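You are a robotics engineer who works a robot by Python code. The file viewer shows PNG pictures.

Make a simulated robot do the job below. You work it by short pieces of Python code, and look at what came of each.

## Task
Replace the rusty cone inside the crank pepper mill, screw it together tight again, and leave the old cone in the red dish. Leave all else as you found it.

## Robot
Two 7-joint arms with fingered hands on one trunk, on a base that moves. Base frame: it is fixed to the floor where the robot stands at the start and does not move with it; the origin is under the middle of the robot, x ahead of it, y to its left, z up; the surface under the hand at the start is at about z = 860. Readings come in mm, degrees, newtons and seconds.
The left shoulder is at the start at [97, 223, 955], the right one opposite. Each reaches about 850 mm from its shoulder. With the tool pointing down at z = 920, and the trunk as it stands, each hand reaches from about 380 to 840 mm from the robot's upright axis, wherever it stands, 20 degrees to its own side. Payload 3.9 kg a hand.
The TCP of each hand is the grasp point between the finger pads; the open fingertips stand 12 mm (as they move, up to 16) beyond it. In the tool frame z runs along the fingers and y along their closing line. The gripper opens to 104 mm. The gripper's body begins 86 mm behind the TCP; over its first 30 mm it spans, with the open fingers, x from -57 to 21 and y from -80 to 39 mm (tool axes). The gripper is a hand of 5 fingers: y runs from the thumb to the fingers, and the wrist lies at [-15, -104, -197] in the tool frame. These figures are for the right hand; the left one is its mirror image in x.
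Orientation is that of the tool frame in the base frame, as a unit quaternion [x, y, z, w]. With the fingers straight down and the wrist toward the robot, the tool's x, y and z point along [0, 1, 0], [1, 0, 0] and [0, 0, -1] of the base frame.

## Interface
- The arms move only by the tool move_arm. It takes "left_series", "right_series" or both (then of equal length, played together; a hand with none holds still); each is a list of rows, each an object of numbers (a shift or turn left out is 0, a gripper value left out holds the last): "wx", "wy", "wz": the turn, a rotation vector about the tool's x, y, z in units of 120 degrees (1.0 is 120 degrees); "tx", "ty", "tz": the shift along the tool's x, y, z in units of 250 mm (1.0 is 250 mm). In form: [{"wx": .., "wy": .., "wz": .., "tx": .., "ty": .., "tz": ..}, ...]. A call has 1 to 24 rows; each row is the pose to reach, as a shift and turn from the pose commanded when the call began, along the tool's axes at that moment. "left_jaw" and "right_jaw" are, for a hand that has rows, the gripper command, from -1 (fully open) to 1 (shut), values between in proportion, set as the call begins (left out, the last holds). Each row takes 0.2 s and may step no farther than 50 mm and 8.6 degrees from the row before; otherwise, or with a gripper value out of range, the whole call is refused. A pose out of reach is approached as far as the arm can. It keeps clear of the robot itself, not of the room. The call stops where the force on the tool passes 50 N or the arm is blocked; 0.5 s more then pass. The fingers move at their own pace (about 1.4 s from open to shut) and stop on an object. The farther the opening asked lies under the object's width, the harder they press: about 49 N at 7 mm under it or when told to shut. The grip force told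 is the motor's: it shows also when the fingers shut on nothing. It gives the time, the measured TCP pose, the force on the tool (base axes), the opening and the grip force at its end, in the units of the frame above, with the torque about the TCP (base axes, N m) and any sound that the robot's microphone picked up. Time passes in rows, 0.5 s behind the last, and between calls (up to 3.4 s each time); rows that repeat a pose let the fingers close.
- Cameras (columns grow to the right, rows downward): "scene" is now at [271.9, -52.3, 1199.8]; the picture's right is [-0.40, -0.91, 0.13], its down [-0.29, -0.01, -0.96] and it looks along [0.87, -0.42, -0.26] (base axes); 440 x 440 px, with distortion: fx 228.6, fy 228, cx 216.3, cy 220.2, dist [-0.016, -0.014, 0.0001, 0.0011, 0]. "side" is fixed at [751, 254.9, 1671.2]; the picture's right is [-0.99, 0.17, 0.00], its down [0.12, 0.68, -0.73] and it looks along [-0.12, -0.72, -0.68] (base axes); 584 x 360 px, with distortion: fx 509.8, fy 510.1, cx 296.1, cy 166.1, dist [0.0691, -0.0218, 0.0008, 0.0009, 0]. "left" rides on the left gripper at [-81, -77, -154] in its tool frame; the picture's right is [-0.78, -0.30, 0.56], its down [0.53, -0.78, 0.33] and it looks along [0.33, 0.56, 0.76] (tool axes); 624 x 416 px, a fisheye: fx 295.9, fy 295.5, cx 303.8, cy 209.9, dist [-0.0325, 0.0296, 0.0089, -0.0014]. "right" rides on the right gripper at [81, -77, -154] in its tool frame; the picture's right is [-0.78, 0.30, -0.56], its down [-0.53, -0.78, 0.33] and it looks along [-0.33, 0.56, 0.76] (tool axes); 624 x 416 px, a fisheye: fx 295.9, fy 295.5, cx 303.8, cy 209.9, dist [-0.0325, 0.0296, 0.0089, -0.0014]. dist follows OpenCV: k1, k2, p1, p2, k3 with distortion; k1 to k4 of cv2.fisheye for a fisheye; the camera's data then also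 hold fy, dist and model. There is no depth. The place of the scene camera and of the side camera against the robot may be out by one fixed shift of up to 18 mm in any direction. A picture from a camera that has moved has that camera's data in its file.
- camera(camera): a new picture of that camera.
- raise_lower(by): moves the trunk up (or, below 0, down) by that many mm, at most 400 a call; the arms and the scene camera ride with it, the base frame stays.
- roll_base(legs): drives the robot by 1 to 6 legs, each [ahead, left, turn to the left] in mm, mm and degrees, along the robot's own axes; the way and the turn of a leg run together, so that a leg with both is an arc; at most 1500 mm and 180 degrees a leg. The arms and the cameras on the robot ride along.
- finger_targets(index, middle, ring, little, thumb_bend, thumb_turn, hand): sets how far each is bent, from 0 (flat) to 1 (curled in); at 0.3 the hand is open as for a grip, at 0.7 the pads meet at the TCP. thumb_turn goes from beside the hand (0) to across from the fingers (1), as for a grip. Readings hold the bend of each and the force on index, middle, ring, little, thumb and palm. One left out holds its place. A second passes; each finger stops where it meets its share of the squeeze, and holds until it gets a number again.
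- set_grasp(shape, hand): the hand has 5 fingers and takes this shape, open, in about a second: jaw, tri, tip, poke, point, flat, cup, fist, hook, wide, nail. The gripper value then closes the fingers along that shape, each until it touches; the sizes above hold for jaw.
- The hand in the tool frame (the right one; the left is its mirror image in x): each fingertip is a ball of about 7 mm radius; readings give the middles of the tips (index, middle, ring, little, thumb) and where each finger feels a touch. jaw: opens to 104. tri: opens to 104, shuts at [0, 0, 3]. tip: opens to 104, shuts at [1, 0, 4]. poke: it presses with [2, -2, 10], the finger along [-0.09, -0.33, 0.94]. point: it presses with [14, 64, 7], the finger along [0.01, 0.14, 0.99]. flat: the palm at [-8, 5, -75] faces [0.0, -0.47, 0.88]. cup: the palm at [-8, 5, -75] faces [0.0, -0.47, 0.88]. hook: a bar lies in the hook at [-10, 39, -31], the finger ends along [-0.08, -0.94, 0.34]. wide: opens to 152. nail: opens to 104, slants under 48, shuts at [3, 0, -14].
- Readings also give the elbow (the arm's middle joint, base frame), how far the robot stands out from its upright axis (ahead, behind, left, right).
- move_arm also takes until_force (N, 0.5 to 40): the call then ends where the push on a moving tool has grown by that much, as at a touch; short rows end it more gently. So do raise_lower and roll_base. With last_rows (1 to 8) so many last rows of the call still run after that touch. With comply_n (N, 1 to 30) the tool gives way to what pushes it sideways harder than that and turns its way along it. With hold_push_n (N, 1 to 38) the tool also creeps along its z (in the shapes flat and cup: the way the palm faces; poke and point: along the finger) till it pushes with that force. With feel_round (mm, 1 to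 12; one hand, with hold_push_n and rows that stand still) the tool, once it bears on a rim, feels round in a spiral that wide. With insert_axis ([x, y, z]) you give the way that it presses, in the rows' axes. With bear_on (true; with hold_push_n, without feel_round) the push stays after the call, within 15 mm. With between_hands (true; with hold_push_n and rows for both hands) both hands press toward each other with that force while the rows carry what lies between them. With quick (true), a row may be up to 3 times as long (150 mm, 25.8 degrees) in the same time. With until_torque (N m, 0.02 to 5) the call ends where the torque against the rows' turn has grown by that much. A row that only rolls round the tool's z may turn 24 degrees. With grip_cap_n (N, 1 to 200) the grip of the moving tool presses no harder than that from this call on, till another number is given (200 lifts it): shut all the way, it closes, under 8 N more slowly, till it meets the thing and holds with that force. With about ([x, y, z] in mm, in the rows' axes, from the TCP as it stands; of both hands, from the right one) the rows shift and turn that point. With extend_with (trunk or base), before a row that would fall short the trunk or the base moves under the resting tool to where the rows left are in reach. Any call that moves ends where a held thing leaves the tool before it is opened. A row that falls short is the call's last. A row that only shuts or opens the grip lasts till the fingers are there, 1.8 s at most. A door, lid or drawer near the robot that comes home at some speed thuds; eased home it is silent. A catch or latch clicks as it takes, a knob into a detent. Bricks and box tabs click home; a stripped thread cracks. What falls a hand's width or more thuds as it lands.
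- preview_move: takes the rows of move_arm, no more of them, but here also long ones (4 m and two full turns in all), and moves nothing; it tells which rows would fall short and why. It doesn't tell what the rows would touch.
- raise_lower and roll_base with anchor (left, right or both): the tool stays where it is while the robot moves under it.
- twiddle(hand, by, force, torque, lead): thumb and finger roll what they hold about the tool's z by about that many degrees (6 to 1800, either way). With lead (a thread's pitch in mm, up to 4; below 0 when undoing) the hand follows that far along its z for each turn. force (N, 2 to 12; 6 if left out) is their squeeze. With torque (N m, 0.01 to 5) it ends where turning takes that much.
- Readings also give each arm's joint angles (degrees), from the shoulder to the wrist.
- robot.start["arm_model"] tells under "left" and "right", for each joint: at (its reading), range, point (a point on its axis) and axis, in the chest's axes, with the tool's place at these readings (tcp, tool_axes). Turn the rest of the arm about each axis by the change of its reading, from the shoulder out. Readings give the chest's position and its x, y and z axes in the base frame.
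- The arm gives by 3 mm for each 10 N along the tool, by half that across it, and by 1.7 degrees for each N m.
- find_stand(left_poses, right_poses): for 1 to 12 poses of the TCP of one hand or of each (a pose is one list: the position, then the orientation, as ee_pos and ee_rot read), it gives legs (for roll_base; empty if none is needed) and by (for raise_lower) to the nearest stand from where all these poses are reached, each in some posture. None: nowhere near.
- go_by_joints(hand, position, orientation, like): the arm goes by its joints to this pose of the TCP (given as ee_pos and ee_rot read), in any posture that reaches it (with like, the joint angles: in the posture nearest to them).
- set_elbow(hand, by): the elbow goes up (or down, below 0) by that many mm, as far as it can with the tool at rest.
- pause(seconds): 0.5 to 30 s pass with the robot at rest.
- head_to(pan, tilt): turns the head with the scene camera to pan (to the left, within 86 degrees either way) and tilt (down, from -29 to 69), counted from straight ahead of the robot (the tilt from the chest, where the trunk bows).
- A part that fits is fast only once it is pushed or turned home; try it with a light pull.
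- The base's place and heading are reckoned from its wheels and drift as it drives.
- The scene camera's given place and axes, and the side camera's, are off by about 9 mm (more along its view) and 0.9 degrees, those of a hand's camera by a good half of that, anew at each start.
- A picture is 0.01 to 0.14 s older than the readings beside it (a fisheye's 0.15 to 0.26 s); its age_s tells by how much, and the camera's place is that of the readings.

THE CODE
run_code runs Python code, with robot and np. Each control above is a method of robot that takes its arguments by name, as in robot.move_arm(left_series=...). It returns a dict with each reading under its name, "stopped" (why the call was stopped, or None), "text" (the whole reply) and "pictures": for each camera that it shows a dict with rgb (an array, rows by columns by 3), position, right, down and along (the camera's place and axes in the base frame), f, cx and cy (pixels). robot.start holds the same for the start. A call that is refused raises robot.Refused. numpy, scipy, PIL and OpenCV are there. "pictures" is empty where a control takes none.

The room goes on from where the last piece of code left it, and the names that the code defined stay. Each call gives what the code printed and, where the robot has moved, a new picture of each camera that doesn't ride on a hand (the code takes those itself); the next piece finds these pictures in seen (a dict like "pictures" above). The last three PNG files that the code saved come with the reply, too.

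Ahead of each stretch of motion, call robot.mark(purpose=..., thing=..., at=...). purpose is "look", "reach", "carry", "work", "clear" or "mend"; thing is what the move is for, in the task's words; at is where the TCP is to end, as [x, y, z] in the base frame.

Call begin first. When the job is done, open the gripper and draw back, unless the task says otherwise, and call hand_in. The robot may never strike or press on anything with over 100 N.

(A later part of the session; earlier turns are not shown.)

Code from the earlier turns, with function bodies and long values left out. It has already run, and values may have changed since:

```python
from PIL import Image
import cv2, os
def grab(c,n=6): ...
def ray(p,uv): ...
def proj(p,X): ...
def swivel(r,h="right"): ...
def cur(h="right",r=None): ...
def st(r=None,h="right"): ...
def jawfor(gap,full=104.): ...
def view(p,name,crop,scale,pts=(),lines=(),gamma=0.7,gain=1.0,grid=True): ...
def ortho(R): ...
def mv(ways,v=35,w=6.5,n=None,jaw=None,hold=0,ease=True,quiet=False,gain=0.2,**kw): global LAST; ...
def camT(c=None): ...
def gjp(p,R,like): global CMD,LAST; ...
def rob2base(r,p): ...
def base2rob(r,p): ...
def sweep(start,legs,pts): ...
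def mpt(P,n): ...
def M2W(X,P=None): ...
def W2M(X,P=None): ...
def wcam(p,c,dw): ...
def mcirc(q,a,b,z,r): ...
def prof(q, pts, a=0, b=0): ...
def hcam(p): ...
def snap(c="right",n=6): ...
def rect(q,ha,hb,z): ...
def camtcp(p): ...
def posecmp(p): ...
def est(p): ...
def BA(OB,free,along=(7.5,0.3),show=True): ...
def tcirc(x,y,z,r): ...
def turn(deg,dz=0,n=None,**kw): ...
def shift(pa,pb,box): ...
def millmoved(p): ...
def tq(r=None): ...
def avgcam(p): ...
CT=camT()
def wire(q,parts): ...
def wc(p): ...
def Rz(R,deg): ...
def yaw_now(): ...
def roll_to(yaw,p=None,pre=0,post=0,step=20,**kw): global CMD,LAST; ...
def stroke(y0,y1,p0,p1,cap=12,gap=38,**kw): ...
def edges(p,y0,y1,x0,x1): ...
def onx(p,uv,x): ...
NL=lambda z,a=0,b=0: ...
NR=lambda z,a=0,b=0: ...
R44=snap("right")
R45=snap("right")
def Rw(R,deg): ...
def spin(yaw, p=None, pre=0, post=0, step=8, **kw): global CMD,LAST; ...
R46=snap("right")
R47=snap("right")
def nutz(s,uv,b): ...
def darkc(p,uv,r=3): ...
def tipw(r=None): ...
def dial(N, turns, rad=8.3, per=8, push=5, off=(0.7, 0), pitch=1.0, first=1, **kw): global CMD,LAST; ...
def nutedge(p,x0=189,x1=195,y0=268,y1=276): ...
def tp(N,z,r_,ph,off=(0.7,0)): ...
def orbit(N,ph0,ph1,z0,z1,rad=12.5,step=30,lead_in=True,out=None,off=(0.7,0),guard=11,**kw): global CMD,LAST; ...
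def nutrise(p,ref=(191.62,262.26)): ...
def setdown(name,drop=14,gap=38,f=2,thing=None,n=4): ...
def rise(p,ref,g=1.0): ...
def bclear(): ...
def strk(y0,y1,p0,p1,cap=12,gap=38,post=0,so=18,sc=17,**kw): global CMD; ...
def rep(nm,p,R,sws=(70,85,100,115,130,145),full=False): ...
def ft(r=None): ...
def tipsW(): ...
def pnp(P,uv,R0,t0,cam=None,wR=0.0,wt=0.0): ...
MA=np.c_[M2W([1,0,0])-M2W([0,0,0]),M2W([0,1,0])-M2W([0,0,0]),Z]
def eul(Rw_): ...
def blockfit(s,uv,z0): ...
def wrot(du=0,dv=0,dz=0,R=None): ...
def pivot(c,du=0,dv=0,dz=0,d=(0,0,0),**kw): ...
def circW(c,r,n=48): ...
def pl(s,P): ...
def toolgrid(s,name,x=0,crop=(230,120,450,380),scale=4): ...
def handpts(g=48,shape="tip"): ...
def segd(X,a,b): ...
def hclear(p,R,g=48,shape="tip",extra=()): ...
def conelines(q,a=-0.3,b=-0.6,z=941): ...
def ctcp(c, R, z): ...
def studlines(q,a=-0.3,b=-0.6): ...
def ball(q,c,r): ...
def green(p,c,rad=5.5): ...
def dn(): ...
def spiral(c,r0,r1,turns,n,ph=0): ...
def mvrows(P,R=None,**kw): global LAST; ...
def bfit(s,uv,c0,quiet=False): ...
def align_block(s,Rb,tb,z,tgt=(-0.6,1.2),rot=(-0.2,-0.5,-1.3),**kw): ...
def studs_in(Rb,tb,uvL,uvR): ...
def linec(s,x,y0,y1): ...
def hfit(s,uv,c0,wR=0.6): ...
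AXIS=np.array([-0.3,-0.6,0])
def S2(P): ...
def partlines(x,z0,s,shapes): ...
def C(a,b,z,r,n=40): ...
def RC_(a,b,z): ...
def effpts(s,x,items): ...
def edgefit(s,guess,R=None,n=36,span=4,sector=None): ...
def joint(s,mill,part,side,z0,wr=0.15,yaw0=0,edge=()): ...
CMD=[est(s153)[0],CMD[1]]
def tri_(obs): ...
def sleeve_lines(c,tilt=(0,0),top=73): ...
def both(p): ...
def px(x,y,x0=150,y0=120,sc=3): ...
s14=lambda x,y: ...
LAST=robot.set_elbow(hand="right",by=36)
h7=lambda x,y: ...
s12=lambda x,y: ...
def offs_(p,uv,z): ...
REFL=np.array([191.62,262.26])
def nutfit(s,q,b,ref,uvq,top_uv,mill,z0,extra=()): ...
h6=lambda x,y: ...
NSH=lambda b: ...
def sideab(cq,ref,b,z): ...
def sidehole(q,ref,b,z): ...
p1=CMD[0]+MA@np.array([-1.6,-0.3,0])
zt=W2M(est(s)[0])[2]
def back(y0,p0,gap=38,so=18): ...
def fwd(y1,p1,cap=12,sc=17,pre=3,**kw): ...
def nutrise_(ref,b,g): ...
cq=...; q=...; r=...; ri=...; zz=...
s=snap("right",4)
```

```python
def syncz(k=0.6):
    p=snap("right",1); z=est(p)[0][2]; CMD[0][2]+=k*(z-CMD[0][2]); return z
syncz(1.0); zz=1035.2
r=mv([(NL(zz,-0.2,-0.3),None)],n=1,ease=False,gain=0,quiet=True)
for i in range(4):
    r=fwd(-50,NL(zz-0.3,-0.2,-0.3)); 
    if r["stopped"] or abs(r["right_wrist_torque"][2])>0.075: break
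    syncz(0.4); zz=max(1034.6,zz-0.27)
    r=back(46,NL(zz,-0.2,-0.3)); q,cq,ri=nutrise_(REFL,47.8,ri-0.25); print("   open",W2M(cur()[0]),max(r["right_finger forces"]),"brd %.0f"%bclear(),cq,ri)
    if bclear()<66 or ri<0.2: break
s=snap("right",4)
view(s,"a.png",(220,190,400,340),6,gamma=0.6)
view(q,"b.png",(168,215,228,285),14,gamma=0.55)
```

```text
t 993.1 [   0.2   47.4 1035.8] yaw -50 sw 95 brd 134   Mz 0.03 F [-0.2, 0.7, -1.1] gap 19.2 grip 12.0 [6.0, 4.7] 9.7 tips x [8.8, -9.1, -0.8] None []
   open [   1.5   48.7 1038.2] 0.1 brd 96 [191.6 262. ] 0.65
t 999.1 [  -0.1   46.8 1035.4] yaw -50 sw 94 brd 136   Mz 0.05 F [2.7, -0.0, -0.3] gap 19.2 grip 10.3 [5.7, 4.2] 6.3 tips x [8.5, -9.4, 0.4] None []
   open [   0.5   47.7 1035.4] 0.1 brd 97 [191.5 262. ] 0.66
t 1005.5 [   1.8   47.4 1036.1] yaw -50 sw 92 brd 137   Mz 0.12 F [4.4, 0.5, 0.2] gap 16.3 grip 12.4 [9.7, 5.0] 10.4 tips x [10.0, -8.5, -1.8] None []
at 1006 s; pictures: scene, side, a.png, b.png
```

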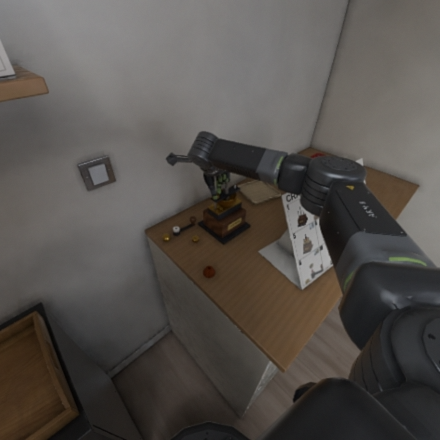

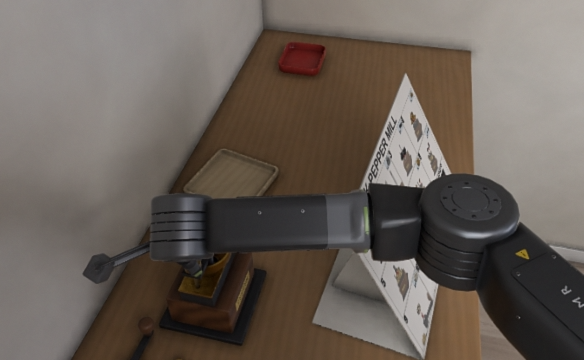

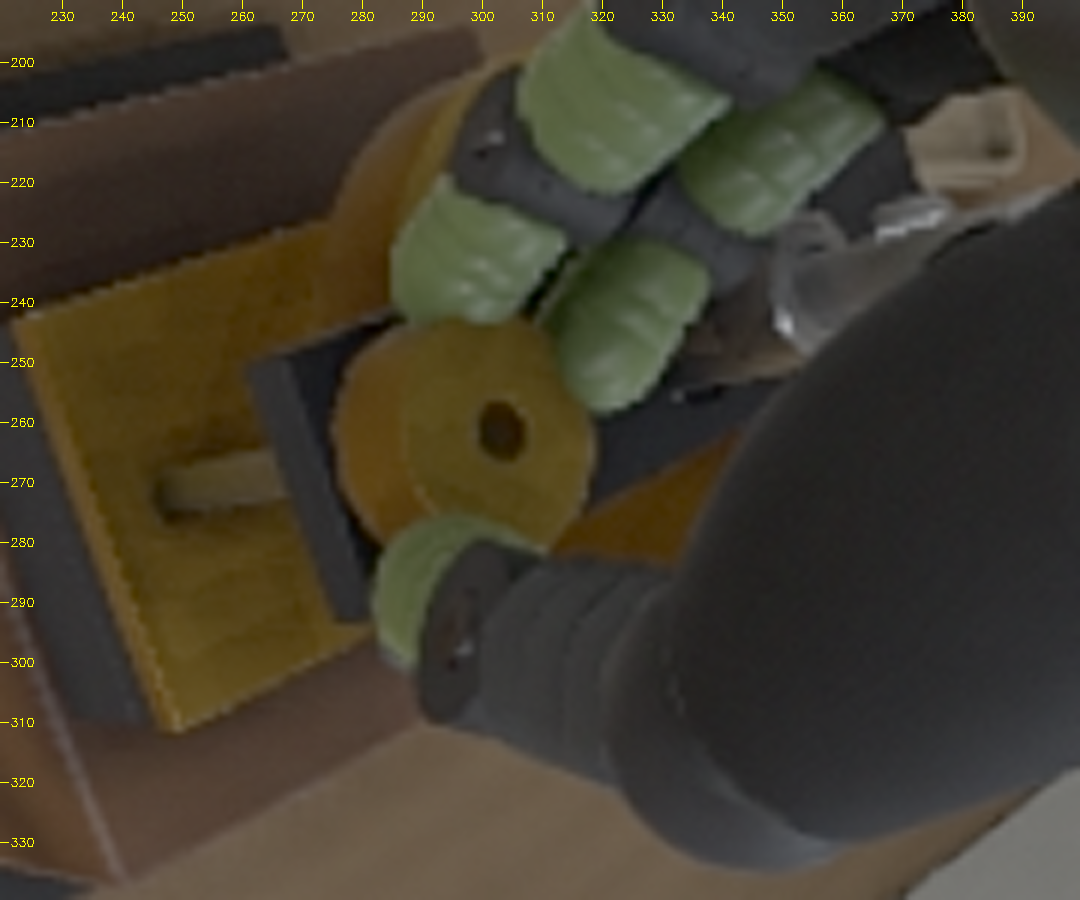

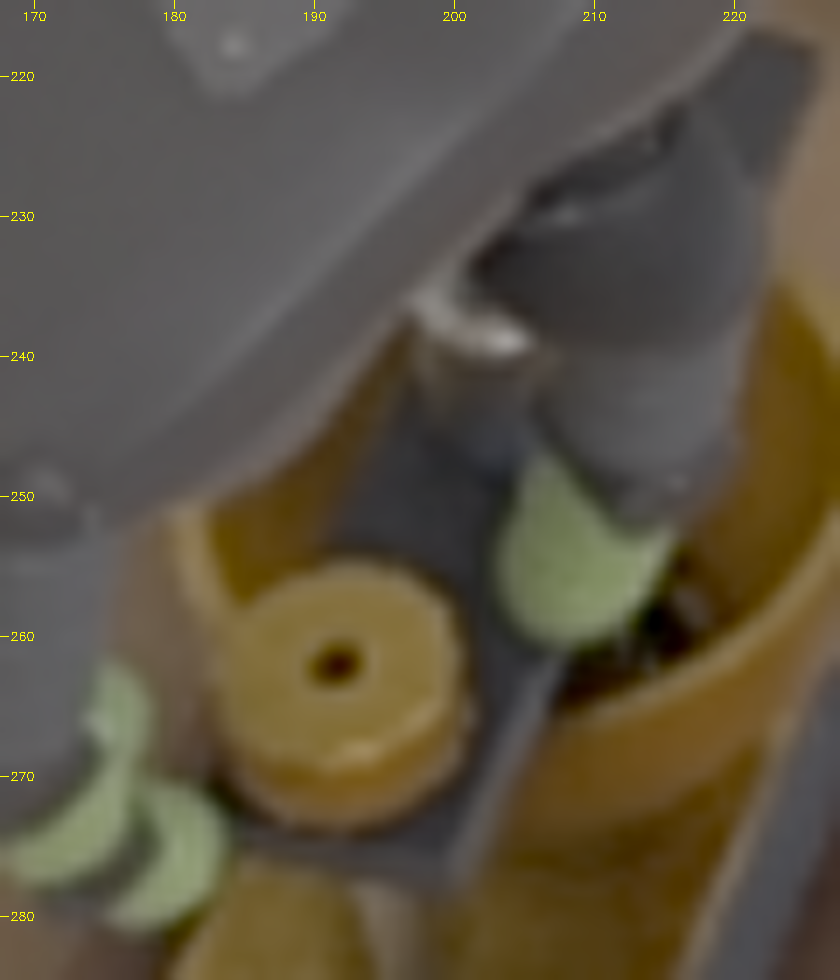

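```python
syncz(0.5)
r=back(46,NL(1034.6,-0.5,-0.4)); q,cq,ri=nutrise_(REFL,47.8,0.3); print("   open",W2M(cur()[0]),max(r["right_finger forces"]),"brd %.0f"%bclear(),cq,ri)
s0=snap("right",6)
r=mv([(CMD[0],None)],n=1,ease=False,hold=6,jaw=1,grip_cap_n=24,gain=0,quiet=True); tq()
s1=snap("right",6)
r=spin(16,step=3,until_torque=0.16); print(yaw_now()); tq()
s=snap("right",6)
view(s1,"a.png",(250,210,350,310),9,gamma=0.6)
view(s,"b.png",(250,210,350,310),9,gamma=0.6)
```

```text
open [  -0.1   46.1 1035.2] 0.0 brd 97 [191.6 262.1] 0.34
   Mz 0.03 F [1.2, 1.6, 0.8] gap 18.9 grip 16.7 [8.8, 7.9] 14.2 tips x [9.5, -9.2, -0.1] None []
20.288940933311018
   Mz 0.16 F [1.9, 0.2, 1.6] gap 16.3 grip 23.8 [19.4, 12.3] 22.0 tips x [8.0, -9.7, -0.1] stopped in row 10 (right hand): the torque grew by the amount asked; the commanded pose is now the measured one []
at 1016 s; pictures: scene, side, a.png, b.png
```

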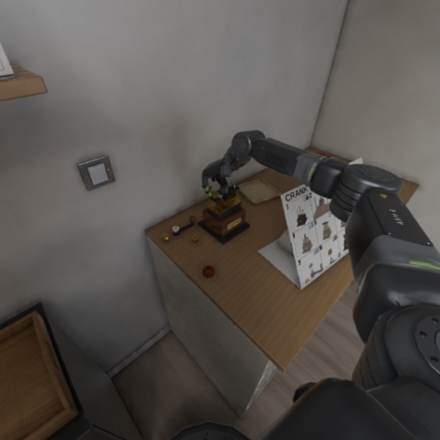

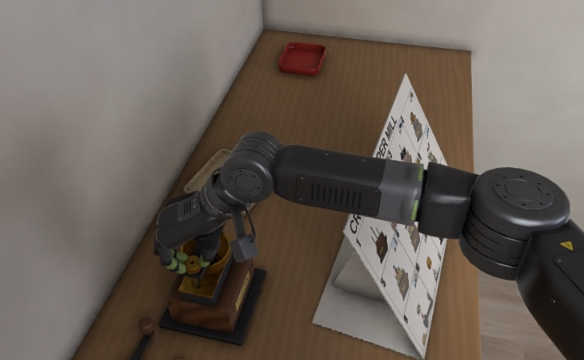

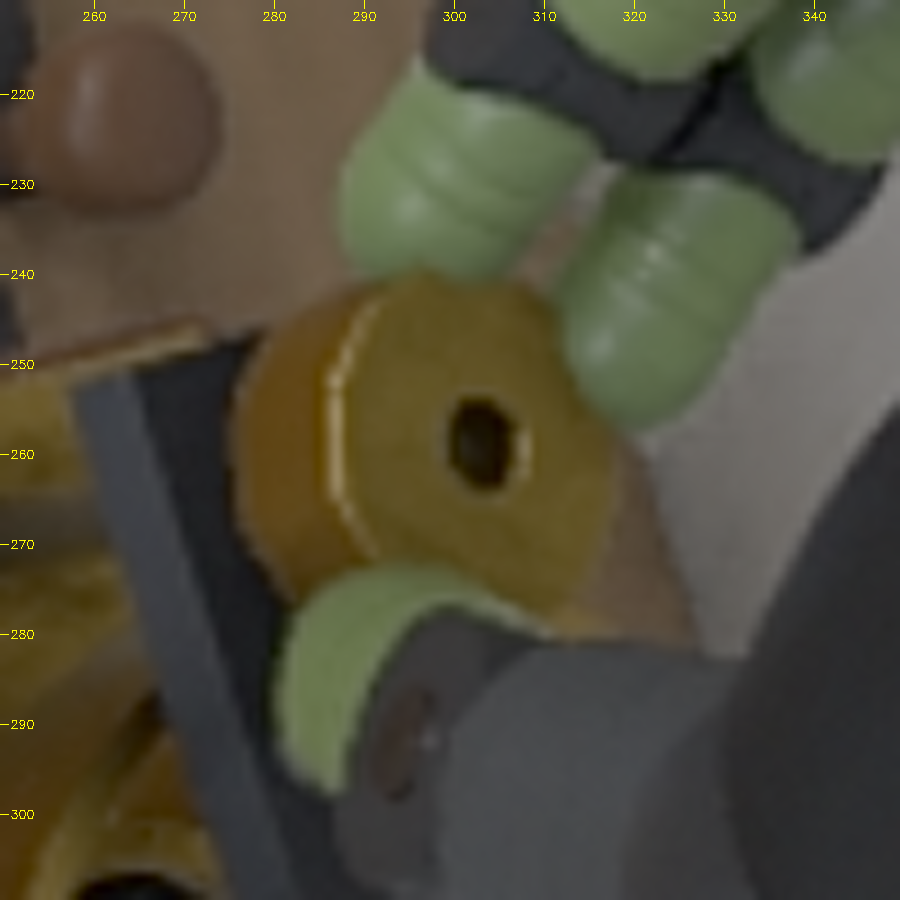

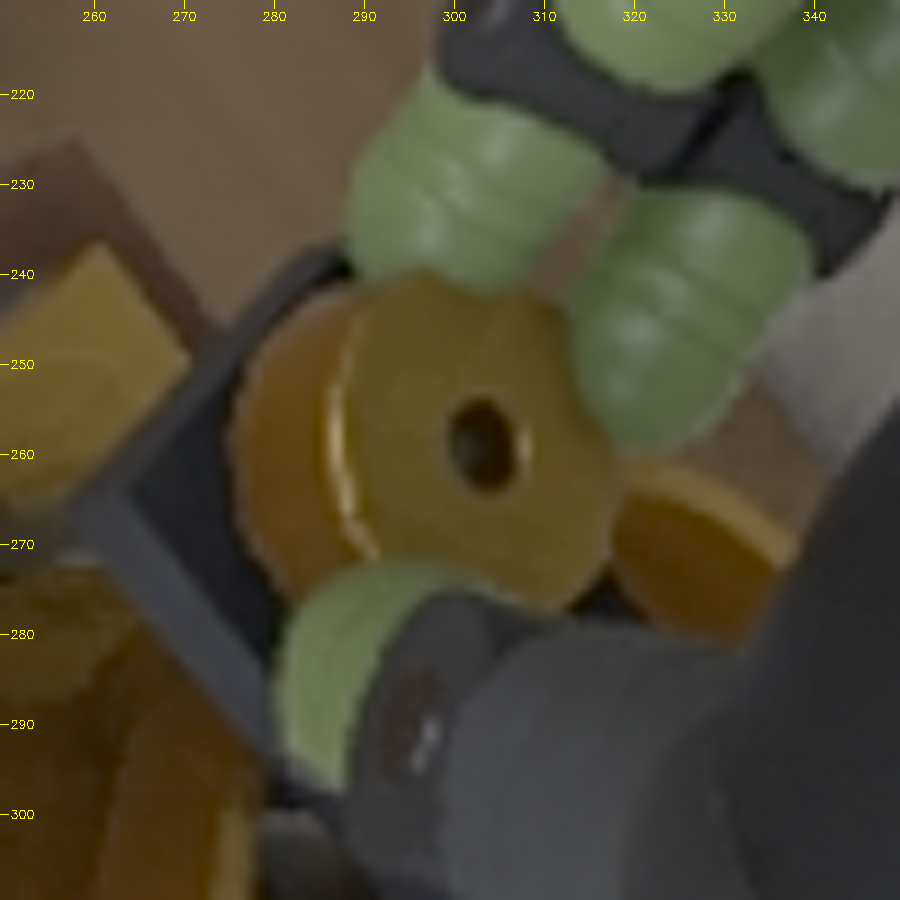

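```python
sA=s
r=spin(yaw_now()-14,step=2,until_torque=0.07,post=2); print(yaw_now()); tq(); st()
s=snap("right",8)
def nuttop(p,zt,b,name,n=900,half=18):
    # top view of the nut (world axes), centred on its hole
    p_,R_=est(p); uv0=proj(CT,(M2W(AXIS+[0,b,zt])-p_)@R_); uv=darkc(p,uv0,r=7)
    d=R_@ray(CT,uv); o=p_+R_@np.array(CT["position"],float); X0=o+d*(zt-o[2])/d[2]
    g=np.linspace(half,-half,n); A,B=np.meshgrid(g,g,indexing="ij"); X=X0+A[...,None]*MA[:,0]+B[...,None]*MA[:,1]
    m=proj(CT,(X.reshape(-1,3)-p_)@R_).reshape(n,n,2).astype(np.float32)
    im=cv2.remap(np.asarray(p["rgb"]).astype(np.float32),m[...,0],m[...,1],cv2.INTER_CUBIC); im=np.clip(255*np.clip(im*1.5/255,0,1)**0.8,0,255).astype(np.uint8)
    for k in range(24):
        an=np.radians(15*k); c_=n/2; e=lambda r_:(int(c_-r_*np.sin(an)*n/2/half),int(c_-r_*np.cos(an)*n/2/half)); cv2.line(im,e(14.5),e(16 if k%2==0 else 15.2),(0,255,255),1)
    return im
ims=[nuttop(p,1035,47.8,"",n=560) for p in (s0,s1,sA,s)]
Image.fromarray(np.vstack([np.hstack(ims[:2]),np.hstack(ims[2:])])).save("a.png")
```

```text
6.288940933311017
   Mz 0.17 F [-0.0, 0.5, 1.9] gap 16.0 grip 24.3 [18.9, 12.3] 22.4 tips x [7.5, -9.7, -0.6] None []
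t 1018.6 stop: None | tcp [ 461.4 -190.4 1035.2] F [-0.   0.5  1.9] M [-0.01, -0.07, 0.17] gap 16.0 grip 24.3 ff [18.9, 12.3, 0.0, 0.0, 22.4, 0.0]
   q [80.3, 58.9, -80.8, 70.3, 78.4, -51.6, -2.1] sw 93 board 107 elbow [  49.9 -198.6 1240.2] chestz 1268.9
   >> right_touch: [[5.7, 12.4, 4.3], [-7.8, 10.8, 3.3], -, -, [0.1, -12.3, 2.1]]
   >> right joints allow a turn about the tool's z of: [130.0, -50.0]
at 1019 s; pictures: scene, side, a.png
```

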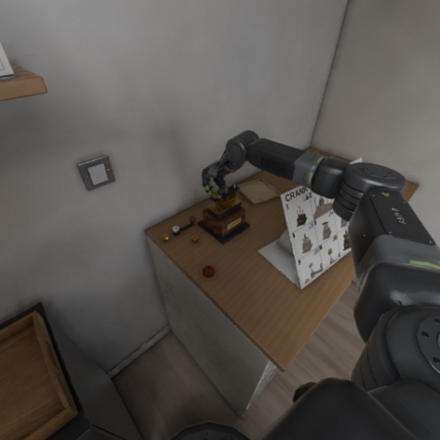

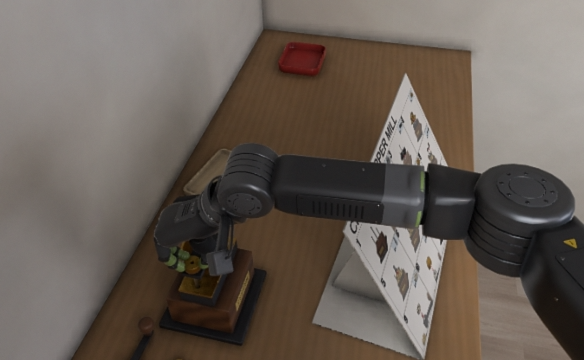

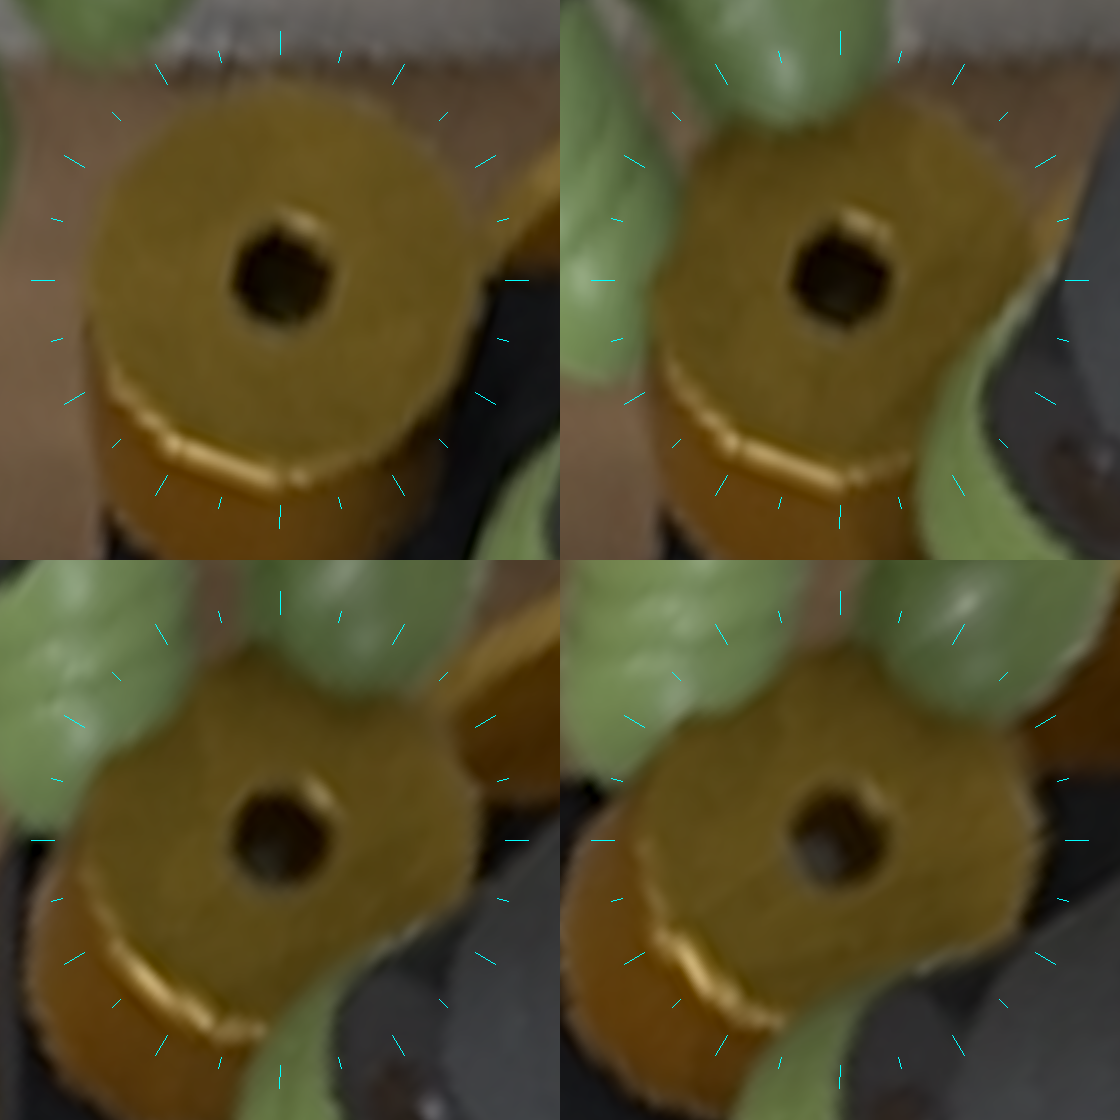

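```python
def nuttex(p,zt,b,n=400,half=13):
    p_,R_=est(p); uv0=proj(CT,(M2W(AXIS+[0,b,zt])-p_)@R_); uv=darkc(p,uv0,r=7)
    d=R_@ray(CT,uv); o=p_+R_@np.array(CT["position"],float); X0=o+d*(zt-o[2])/d[2]
    g=np.linspace(half,-half,n); A,B=np.meshgrid(g,g,indexing="ij"); X=X0+A[...,None]*MA[:,0]+B[...,None]*MA[:,1]
    m=proj(CT,(X.reshape(-1,3)-p_)@R_).reshape(n,n,2).astype(np.float32)
    a=np.asarray(p["rgb"]).astype(np.float32); a=(a[...,0]+a[...,1])/2
    im=cv2.remap(a,m[...,0],m[...,1],cv2.INTER_CUBIC); hp=im-cv2.GaussianBlur(im,(0,0),n/2/half*1.0)
    return np.clip(128+hp*35,0,255).astype(np.uint8)
ims=[nuttex(p,1035,47.8) for p in (R44,R45,R46,s0,s1,sA,s,R47)]
Image.fromarray(np.vstack([np.hstack(ims[:3]),np.hstack(ims[3:6]),np.hstack(ims[6:]+[ims[0]*0])])).save("a.png")
```

```text
at 1019 s; pictures: a.png
```

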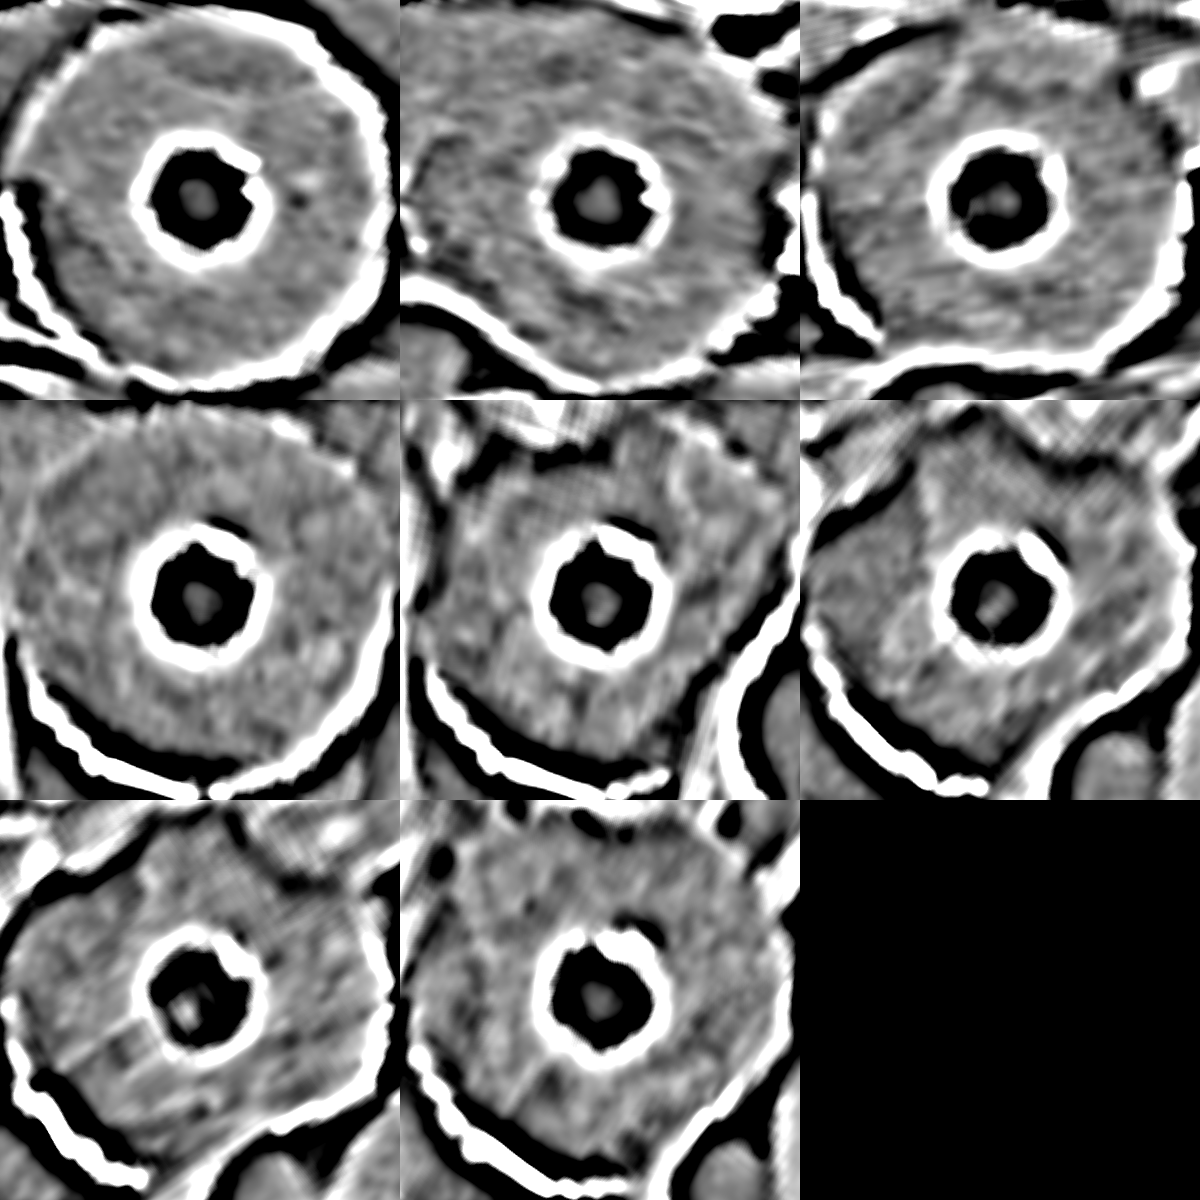

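```python
q2=grab("side",16)
def crop(p,c,sc=20,g=0.6):
    a=np.asarray(p["rgb"]).astype(np.float32)[c[1]:c[3],c[0]:c[2]]; a=255*np.clip(a/255*1.3,0,1)**g
    return np.clip(cv2.resize(a,None,fx=sc,fy=sc,interpolation=cv2.INTER_LANCZOS4),0,255).astype(np.uint8)
c_=(178,250,206,278)
Image.fromarray(np.hstack([crop(q,c_),crop(q2,c_)])).save("a.png")
print(sidehole(q,REFL,47.8,1035),sidehole(q2,REFL,47.8,1035))
s=snap("right",16)
ims=[nuttop(p,1035,47.8,"",n=600,half=17) for p in (sA,s)]
Image.fromarray(np.hstack(ims)).save("b.png")
Image.fromarray(np.hstack([crop(p,(270,232,325,287),10,0.8) for p in (s1,sA,s)])).save("c.png")
```

```text
[191.6 262.1] [191.7 262.3]
at 1019 s; pictures: a.png, b.png, c.png
```

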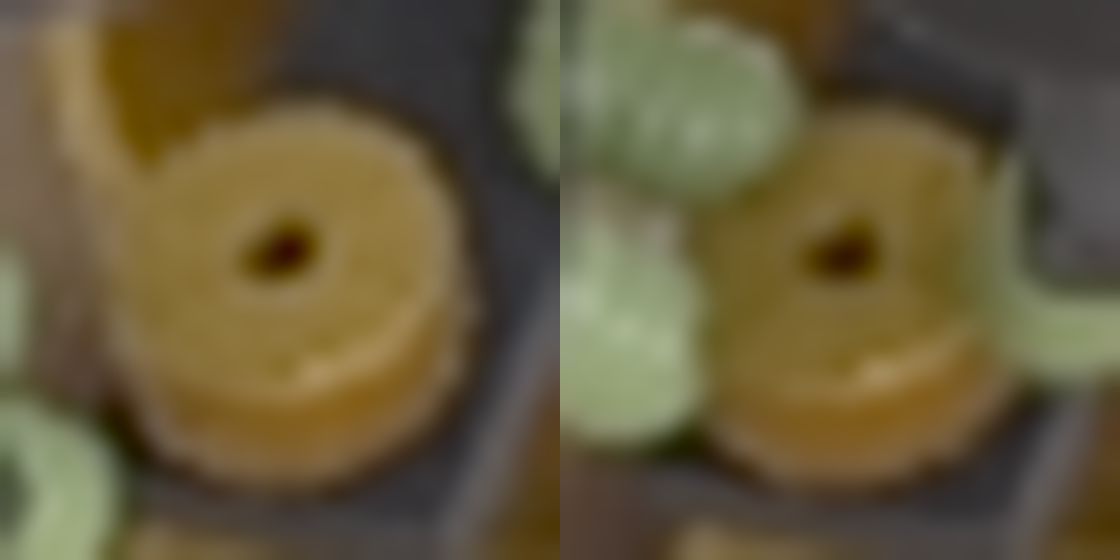

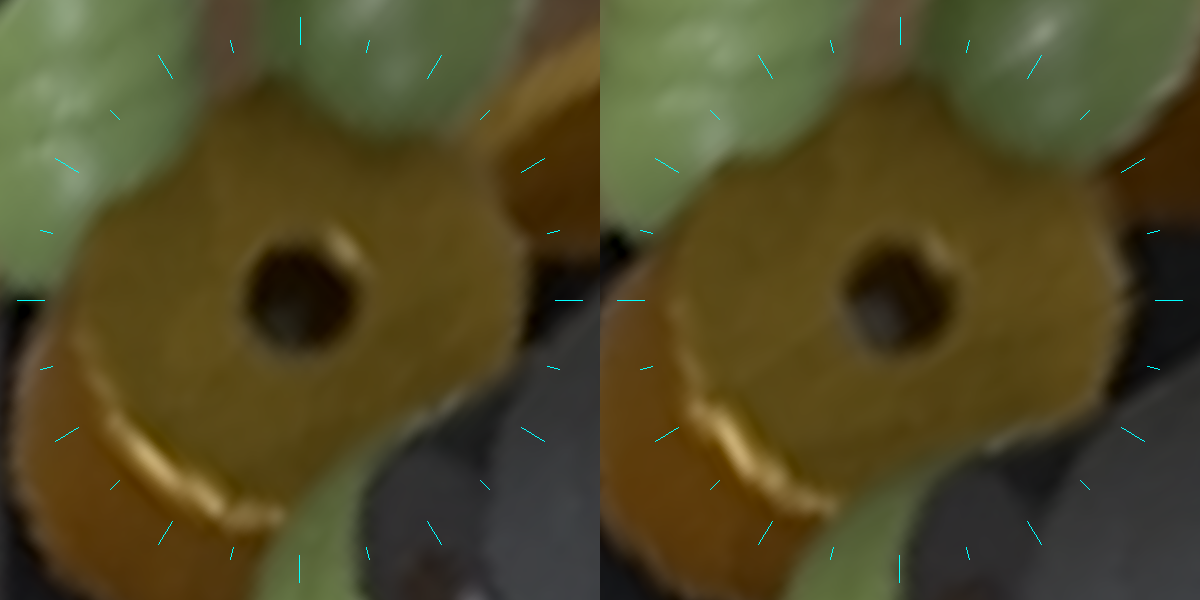

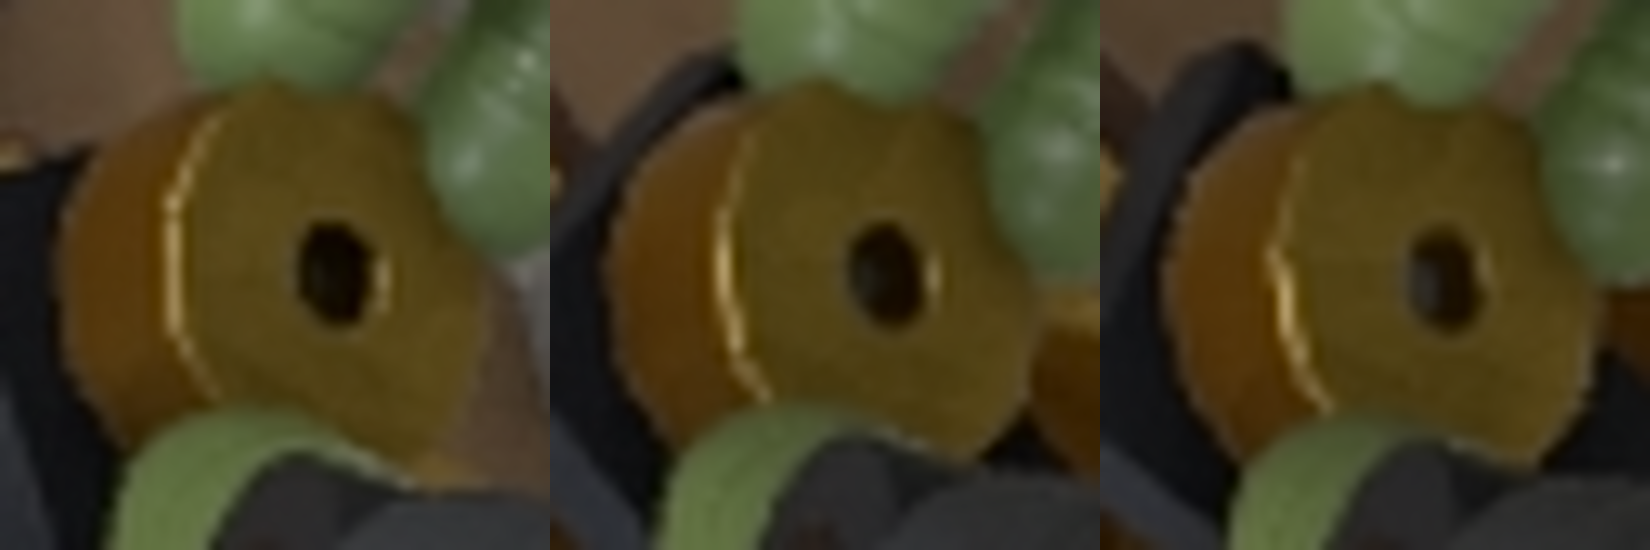

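```python
sB=s
r=spin(yaw_now()-18,pre=2,step=2,until_torque=0.08,post=1,right_jaw=1.,grip_cap_n=31); print(yaw_now()); tq(); st()
s=snap("right",12); q3=grab("side",12)
print(sidehole(q3,REFL,47.8,1035))
Image.fromarray(np.hstack([crop(p,(270,232,325,287),10,0.8) for p in (sB,s)])).save("c.png")
Image.fromarray(np.hstack([crop(q2,c_),crop(q3,c_)])).save("a.png")
```

```text
-11.711059066688977
   Mz 0.06 F [-2.5, -2.0, 0.1] gap 14.1 grip 30.9 [25.0, 19.0] 28.3 tips x [12.4, -8.9, 0.5] None []
t 1021.8 stop: None | tcp [ 460.7 -194.  1034.8] F [-2.5 -2.   0.1] M [-0.04, -0.04, 0.06] gap 14.1 grip 30.9 ff [25.0, 19.0, 0.0, 0.1, 28.3, 0.0]
   q [81.2, 57.6, -82.5, 74.3, 62.4, -57.4, 26.2] sw 93 board 113 elbow [  59.6 -191.3 1240.8] chestz 1267.4
   >> right_touch: [[10.6, 11.6, 4.3], [-6.4, 10.9, 5.4], -, -, [0.8, -11.0, 2.8]]
   >> right joints allow a turn about the tool's z of: [100.0, -60.0]
[190.6 259.2]
at 1022 s; pictures: scene, side, c.png, a.png
```

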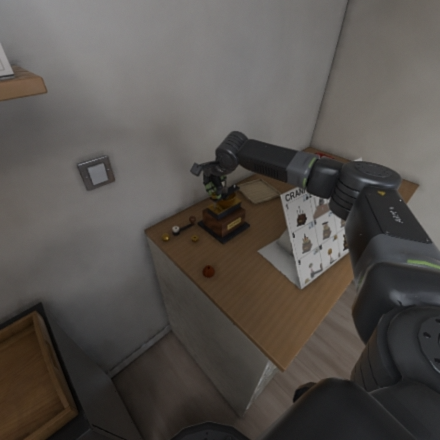

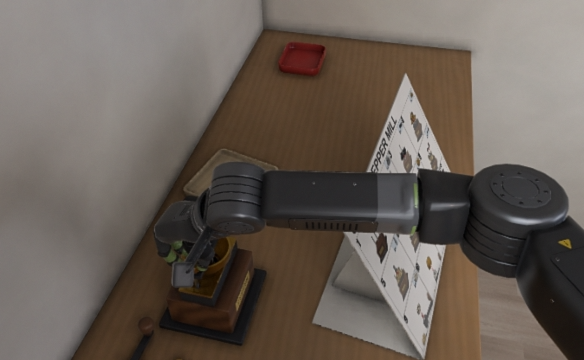

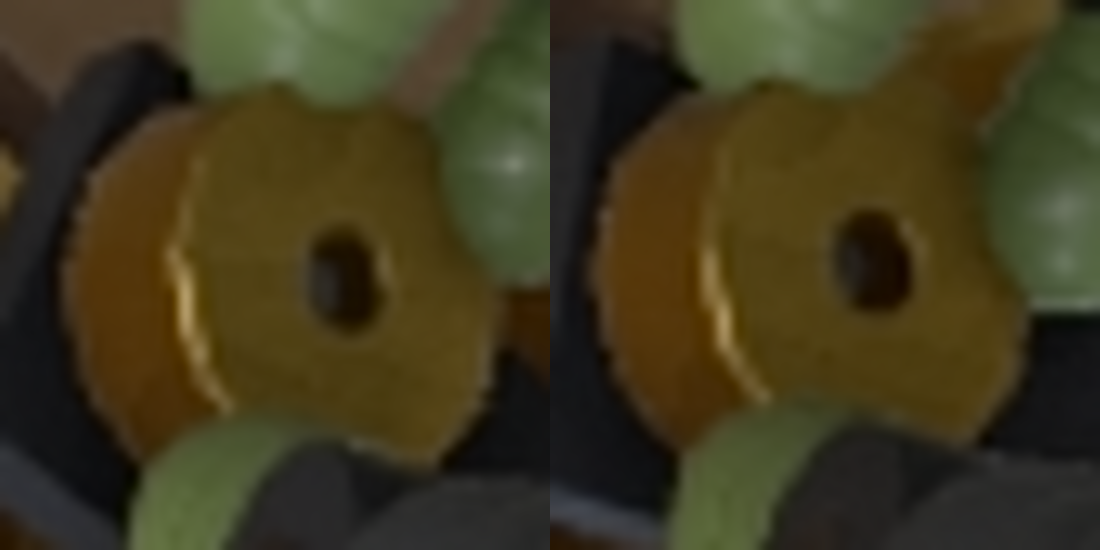

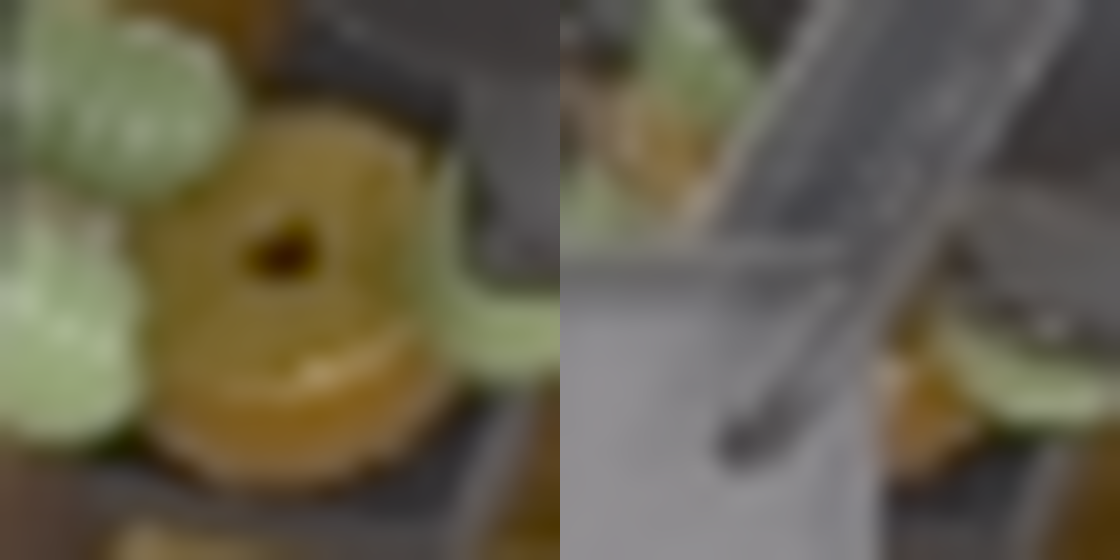

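```python
print([l for l in LAST["text"].split("\n") if not l.startswith(("left","right","chest","trunk","robot","stands","head"))])
syncz(0.5)
r=back(46,NL(1034.6,-0.5,-0.4)); q4,cq,ri=nutrise_(REFL,47.8,0.1); print("   open",W2M(cur()[0]),max(r["right_finger forces"]),"brd %.0f"%bclear(),cq,ri)
sO=snap("right",12)
r=mv([(CMD[0],None)],n=1,ease=False,hold=8,jaw=1,grip_cap_n=22,gain=0,quiet=True); tq()
seq=[snap("right",8)]
for i in range(3):
    r=spin(yaw_now()-7,step=3.5,until_torque=0.2); print("yaw %.0f"%yaw_now(),end=""); tq(); seq.append(snap("right",8))
    if r["stopped"]: break
Image.fromarray(np.hstack([crop(p,(270,232,325,287),8,0.8) for p in seq])).save("c.png")
Image.fromarray(np.hstack([nuttop(p,1035,47.8,"",n=420,half=17) for p in seq])).save("b.png")
Image.fromarray(np.hstack([nuttop(p,1035,47.8,"",n=600,half=17) for p in (s0,sO)])).save("a.png")
```

```text
['time: 1021.8']
   open [  -0.8   47.7 1035. ] 0.1 brd 96 [191.6 262.2] 0.1
   Mz 0.03 F [-2.8, 2.2, -0.9] gap 18.7 grip 22.4 [9.6, 9.6] 17.7 tips x [9.2, -10.1, -0.3] None []
yaw 39   Mz 0.05 F [-3.0, 1.5, 0.2] gap 18.0 grip 22.4 [10.9, 10.1] 18.1 tips x [8.7, -10.1, -0.2] None []
yaw 32   Mz 0.06 F [-3.3, 1.1, 0.3] gap 17.7 grip 22.2 [10.5, 8.5] 18.8 tips x [8.7, -10.1, -3.2] None []
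yaw 25   Mz 0.11 F [-3.7, 1.7, 0.2] gap 17.3 grip 21.9 [11.5, 8.2] 18.9 tips x [8.7, -8.6, -3.2] None []
at 1030 s; pictures: scene, side, c.png, b.png, a.png
```

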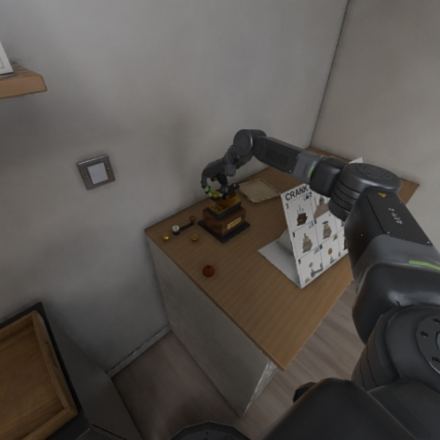

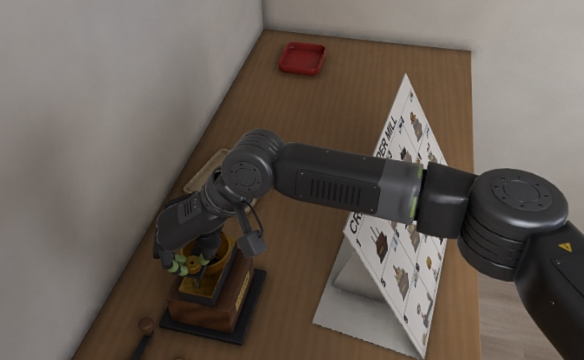

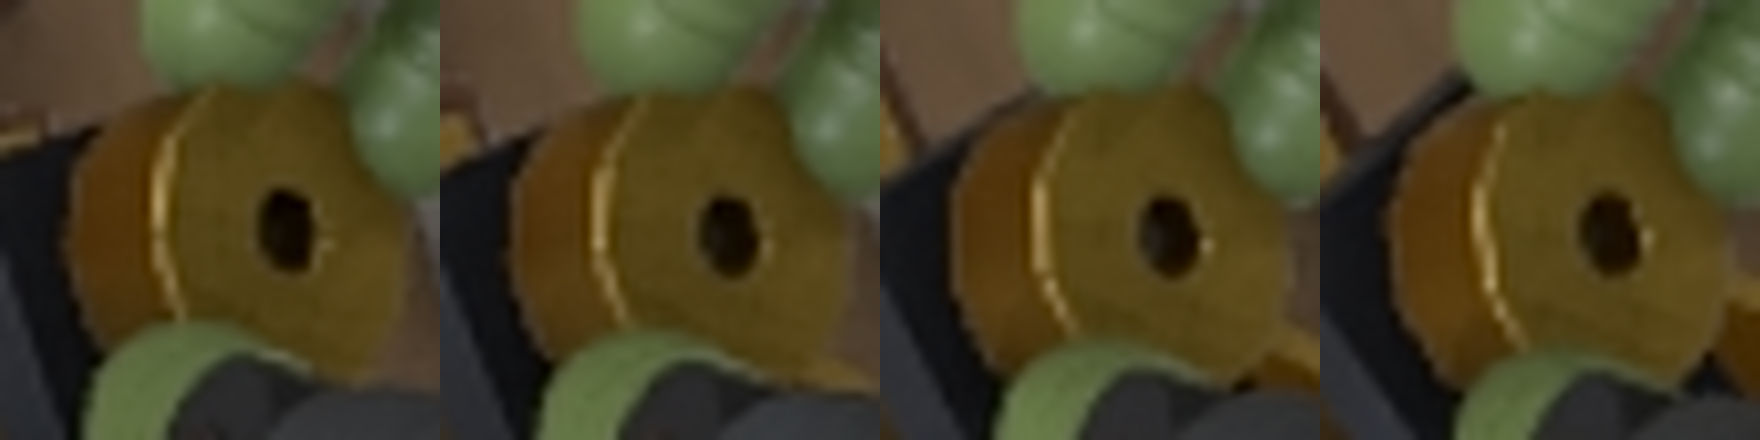

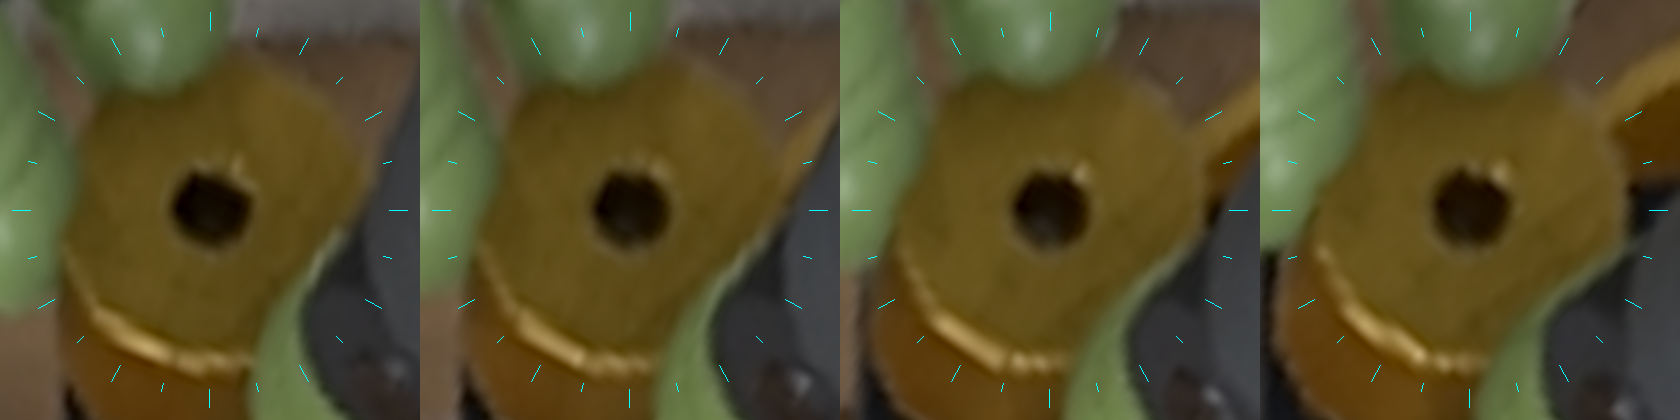

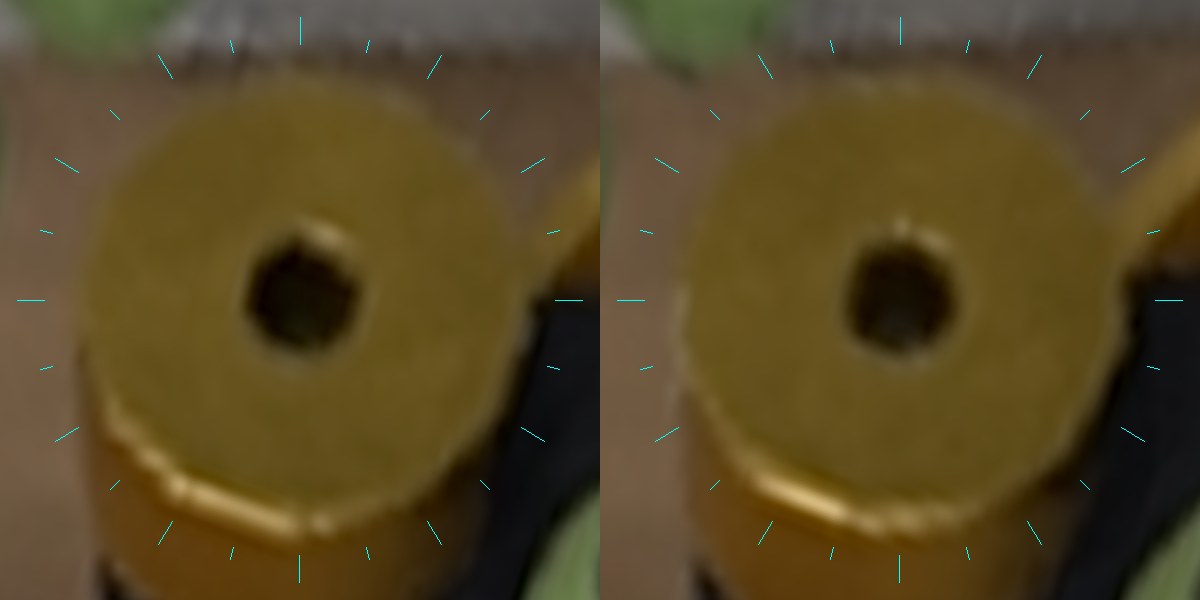

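```python
seq=[seq[-1]]
for i in range(3):
    r=spin(yaw_now()-8,step=4,until_torque=0.15); print("yaw %.0f"%yaw_now(),end=""); tq(); seq.append(snap("right",8))
    if r["stopped"]: break
Image.fromarray(np.hstack([nuttop(p,1035,47.8,"",n=420,half=17) for p in seq])).save("b.png")
```

```text
yaw 17   Mz 0.2 F [-2.8, 0.7, 0.0] gap 17.3 grip 22.1 [12.3, 9.3] 20.7 tips x [8.4, -8.6, -3.9] None []
yaw 9   Mz 0.24 F [-1.0, 2.6, -0.1] gap 17.5 grip 22.1 [13.8, 9.3] 20.2 tips x [9.2, -8.6, -2.0] None []
yaw 1   Mz 0.26 F [-2.3, 2.9, 0.1] gap 17.0 grip 22.4 [14.1, 9.1] 21.3 tips x [9.2, -7.9, -1.1] None []
at 1032 s; pictures: scene, side, b.png
```

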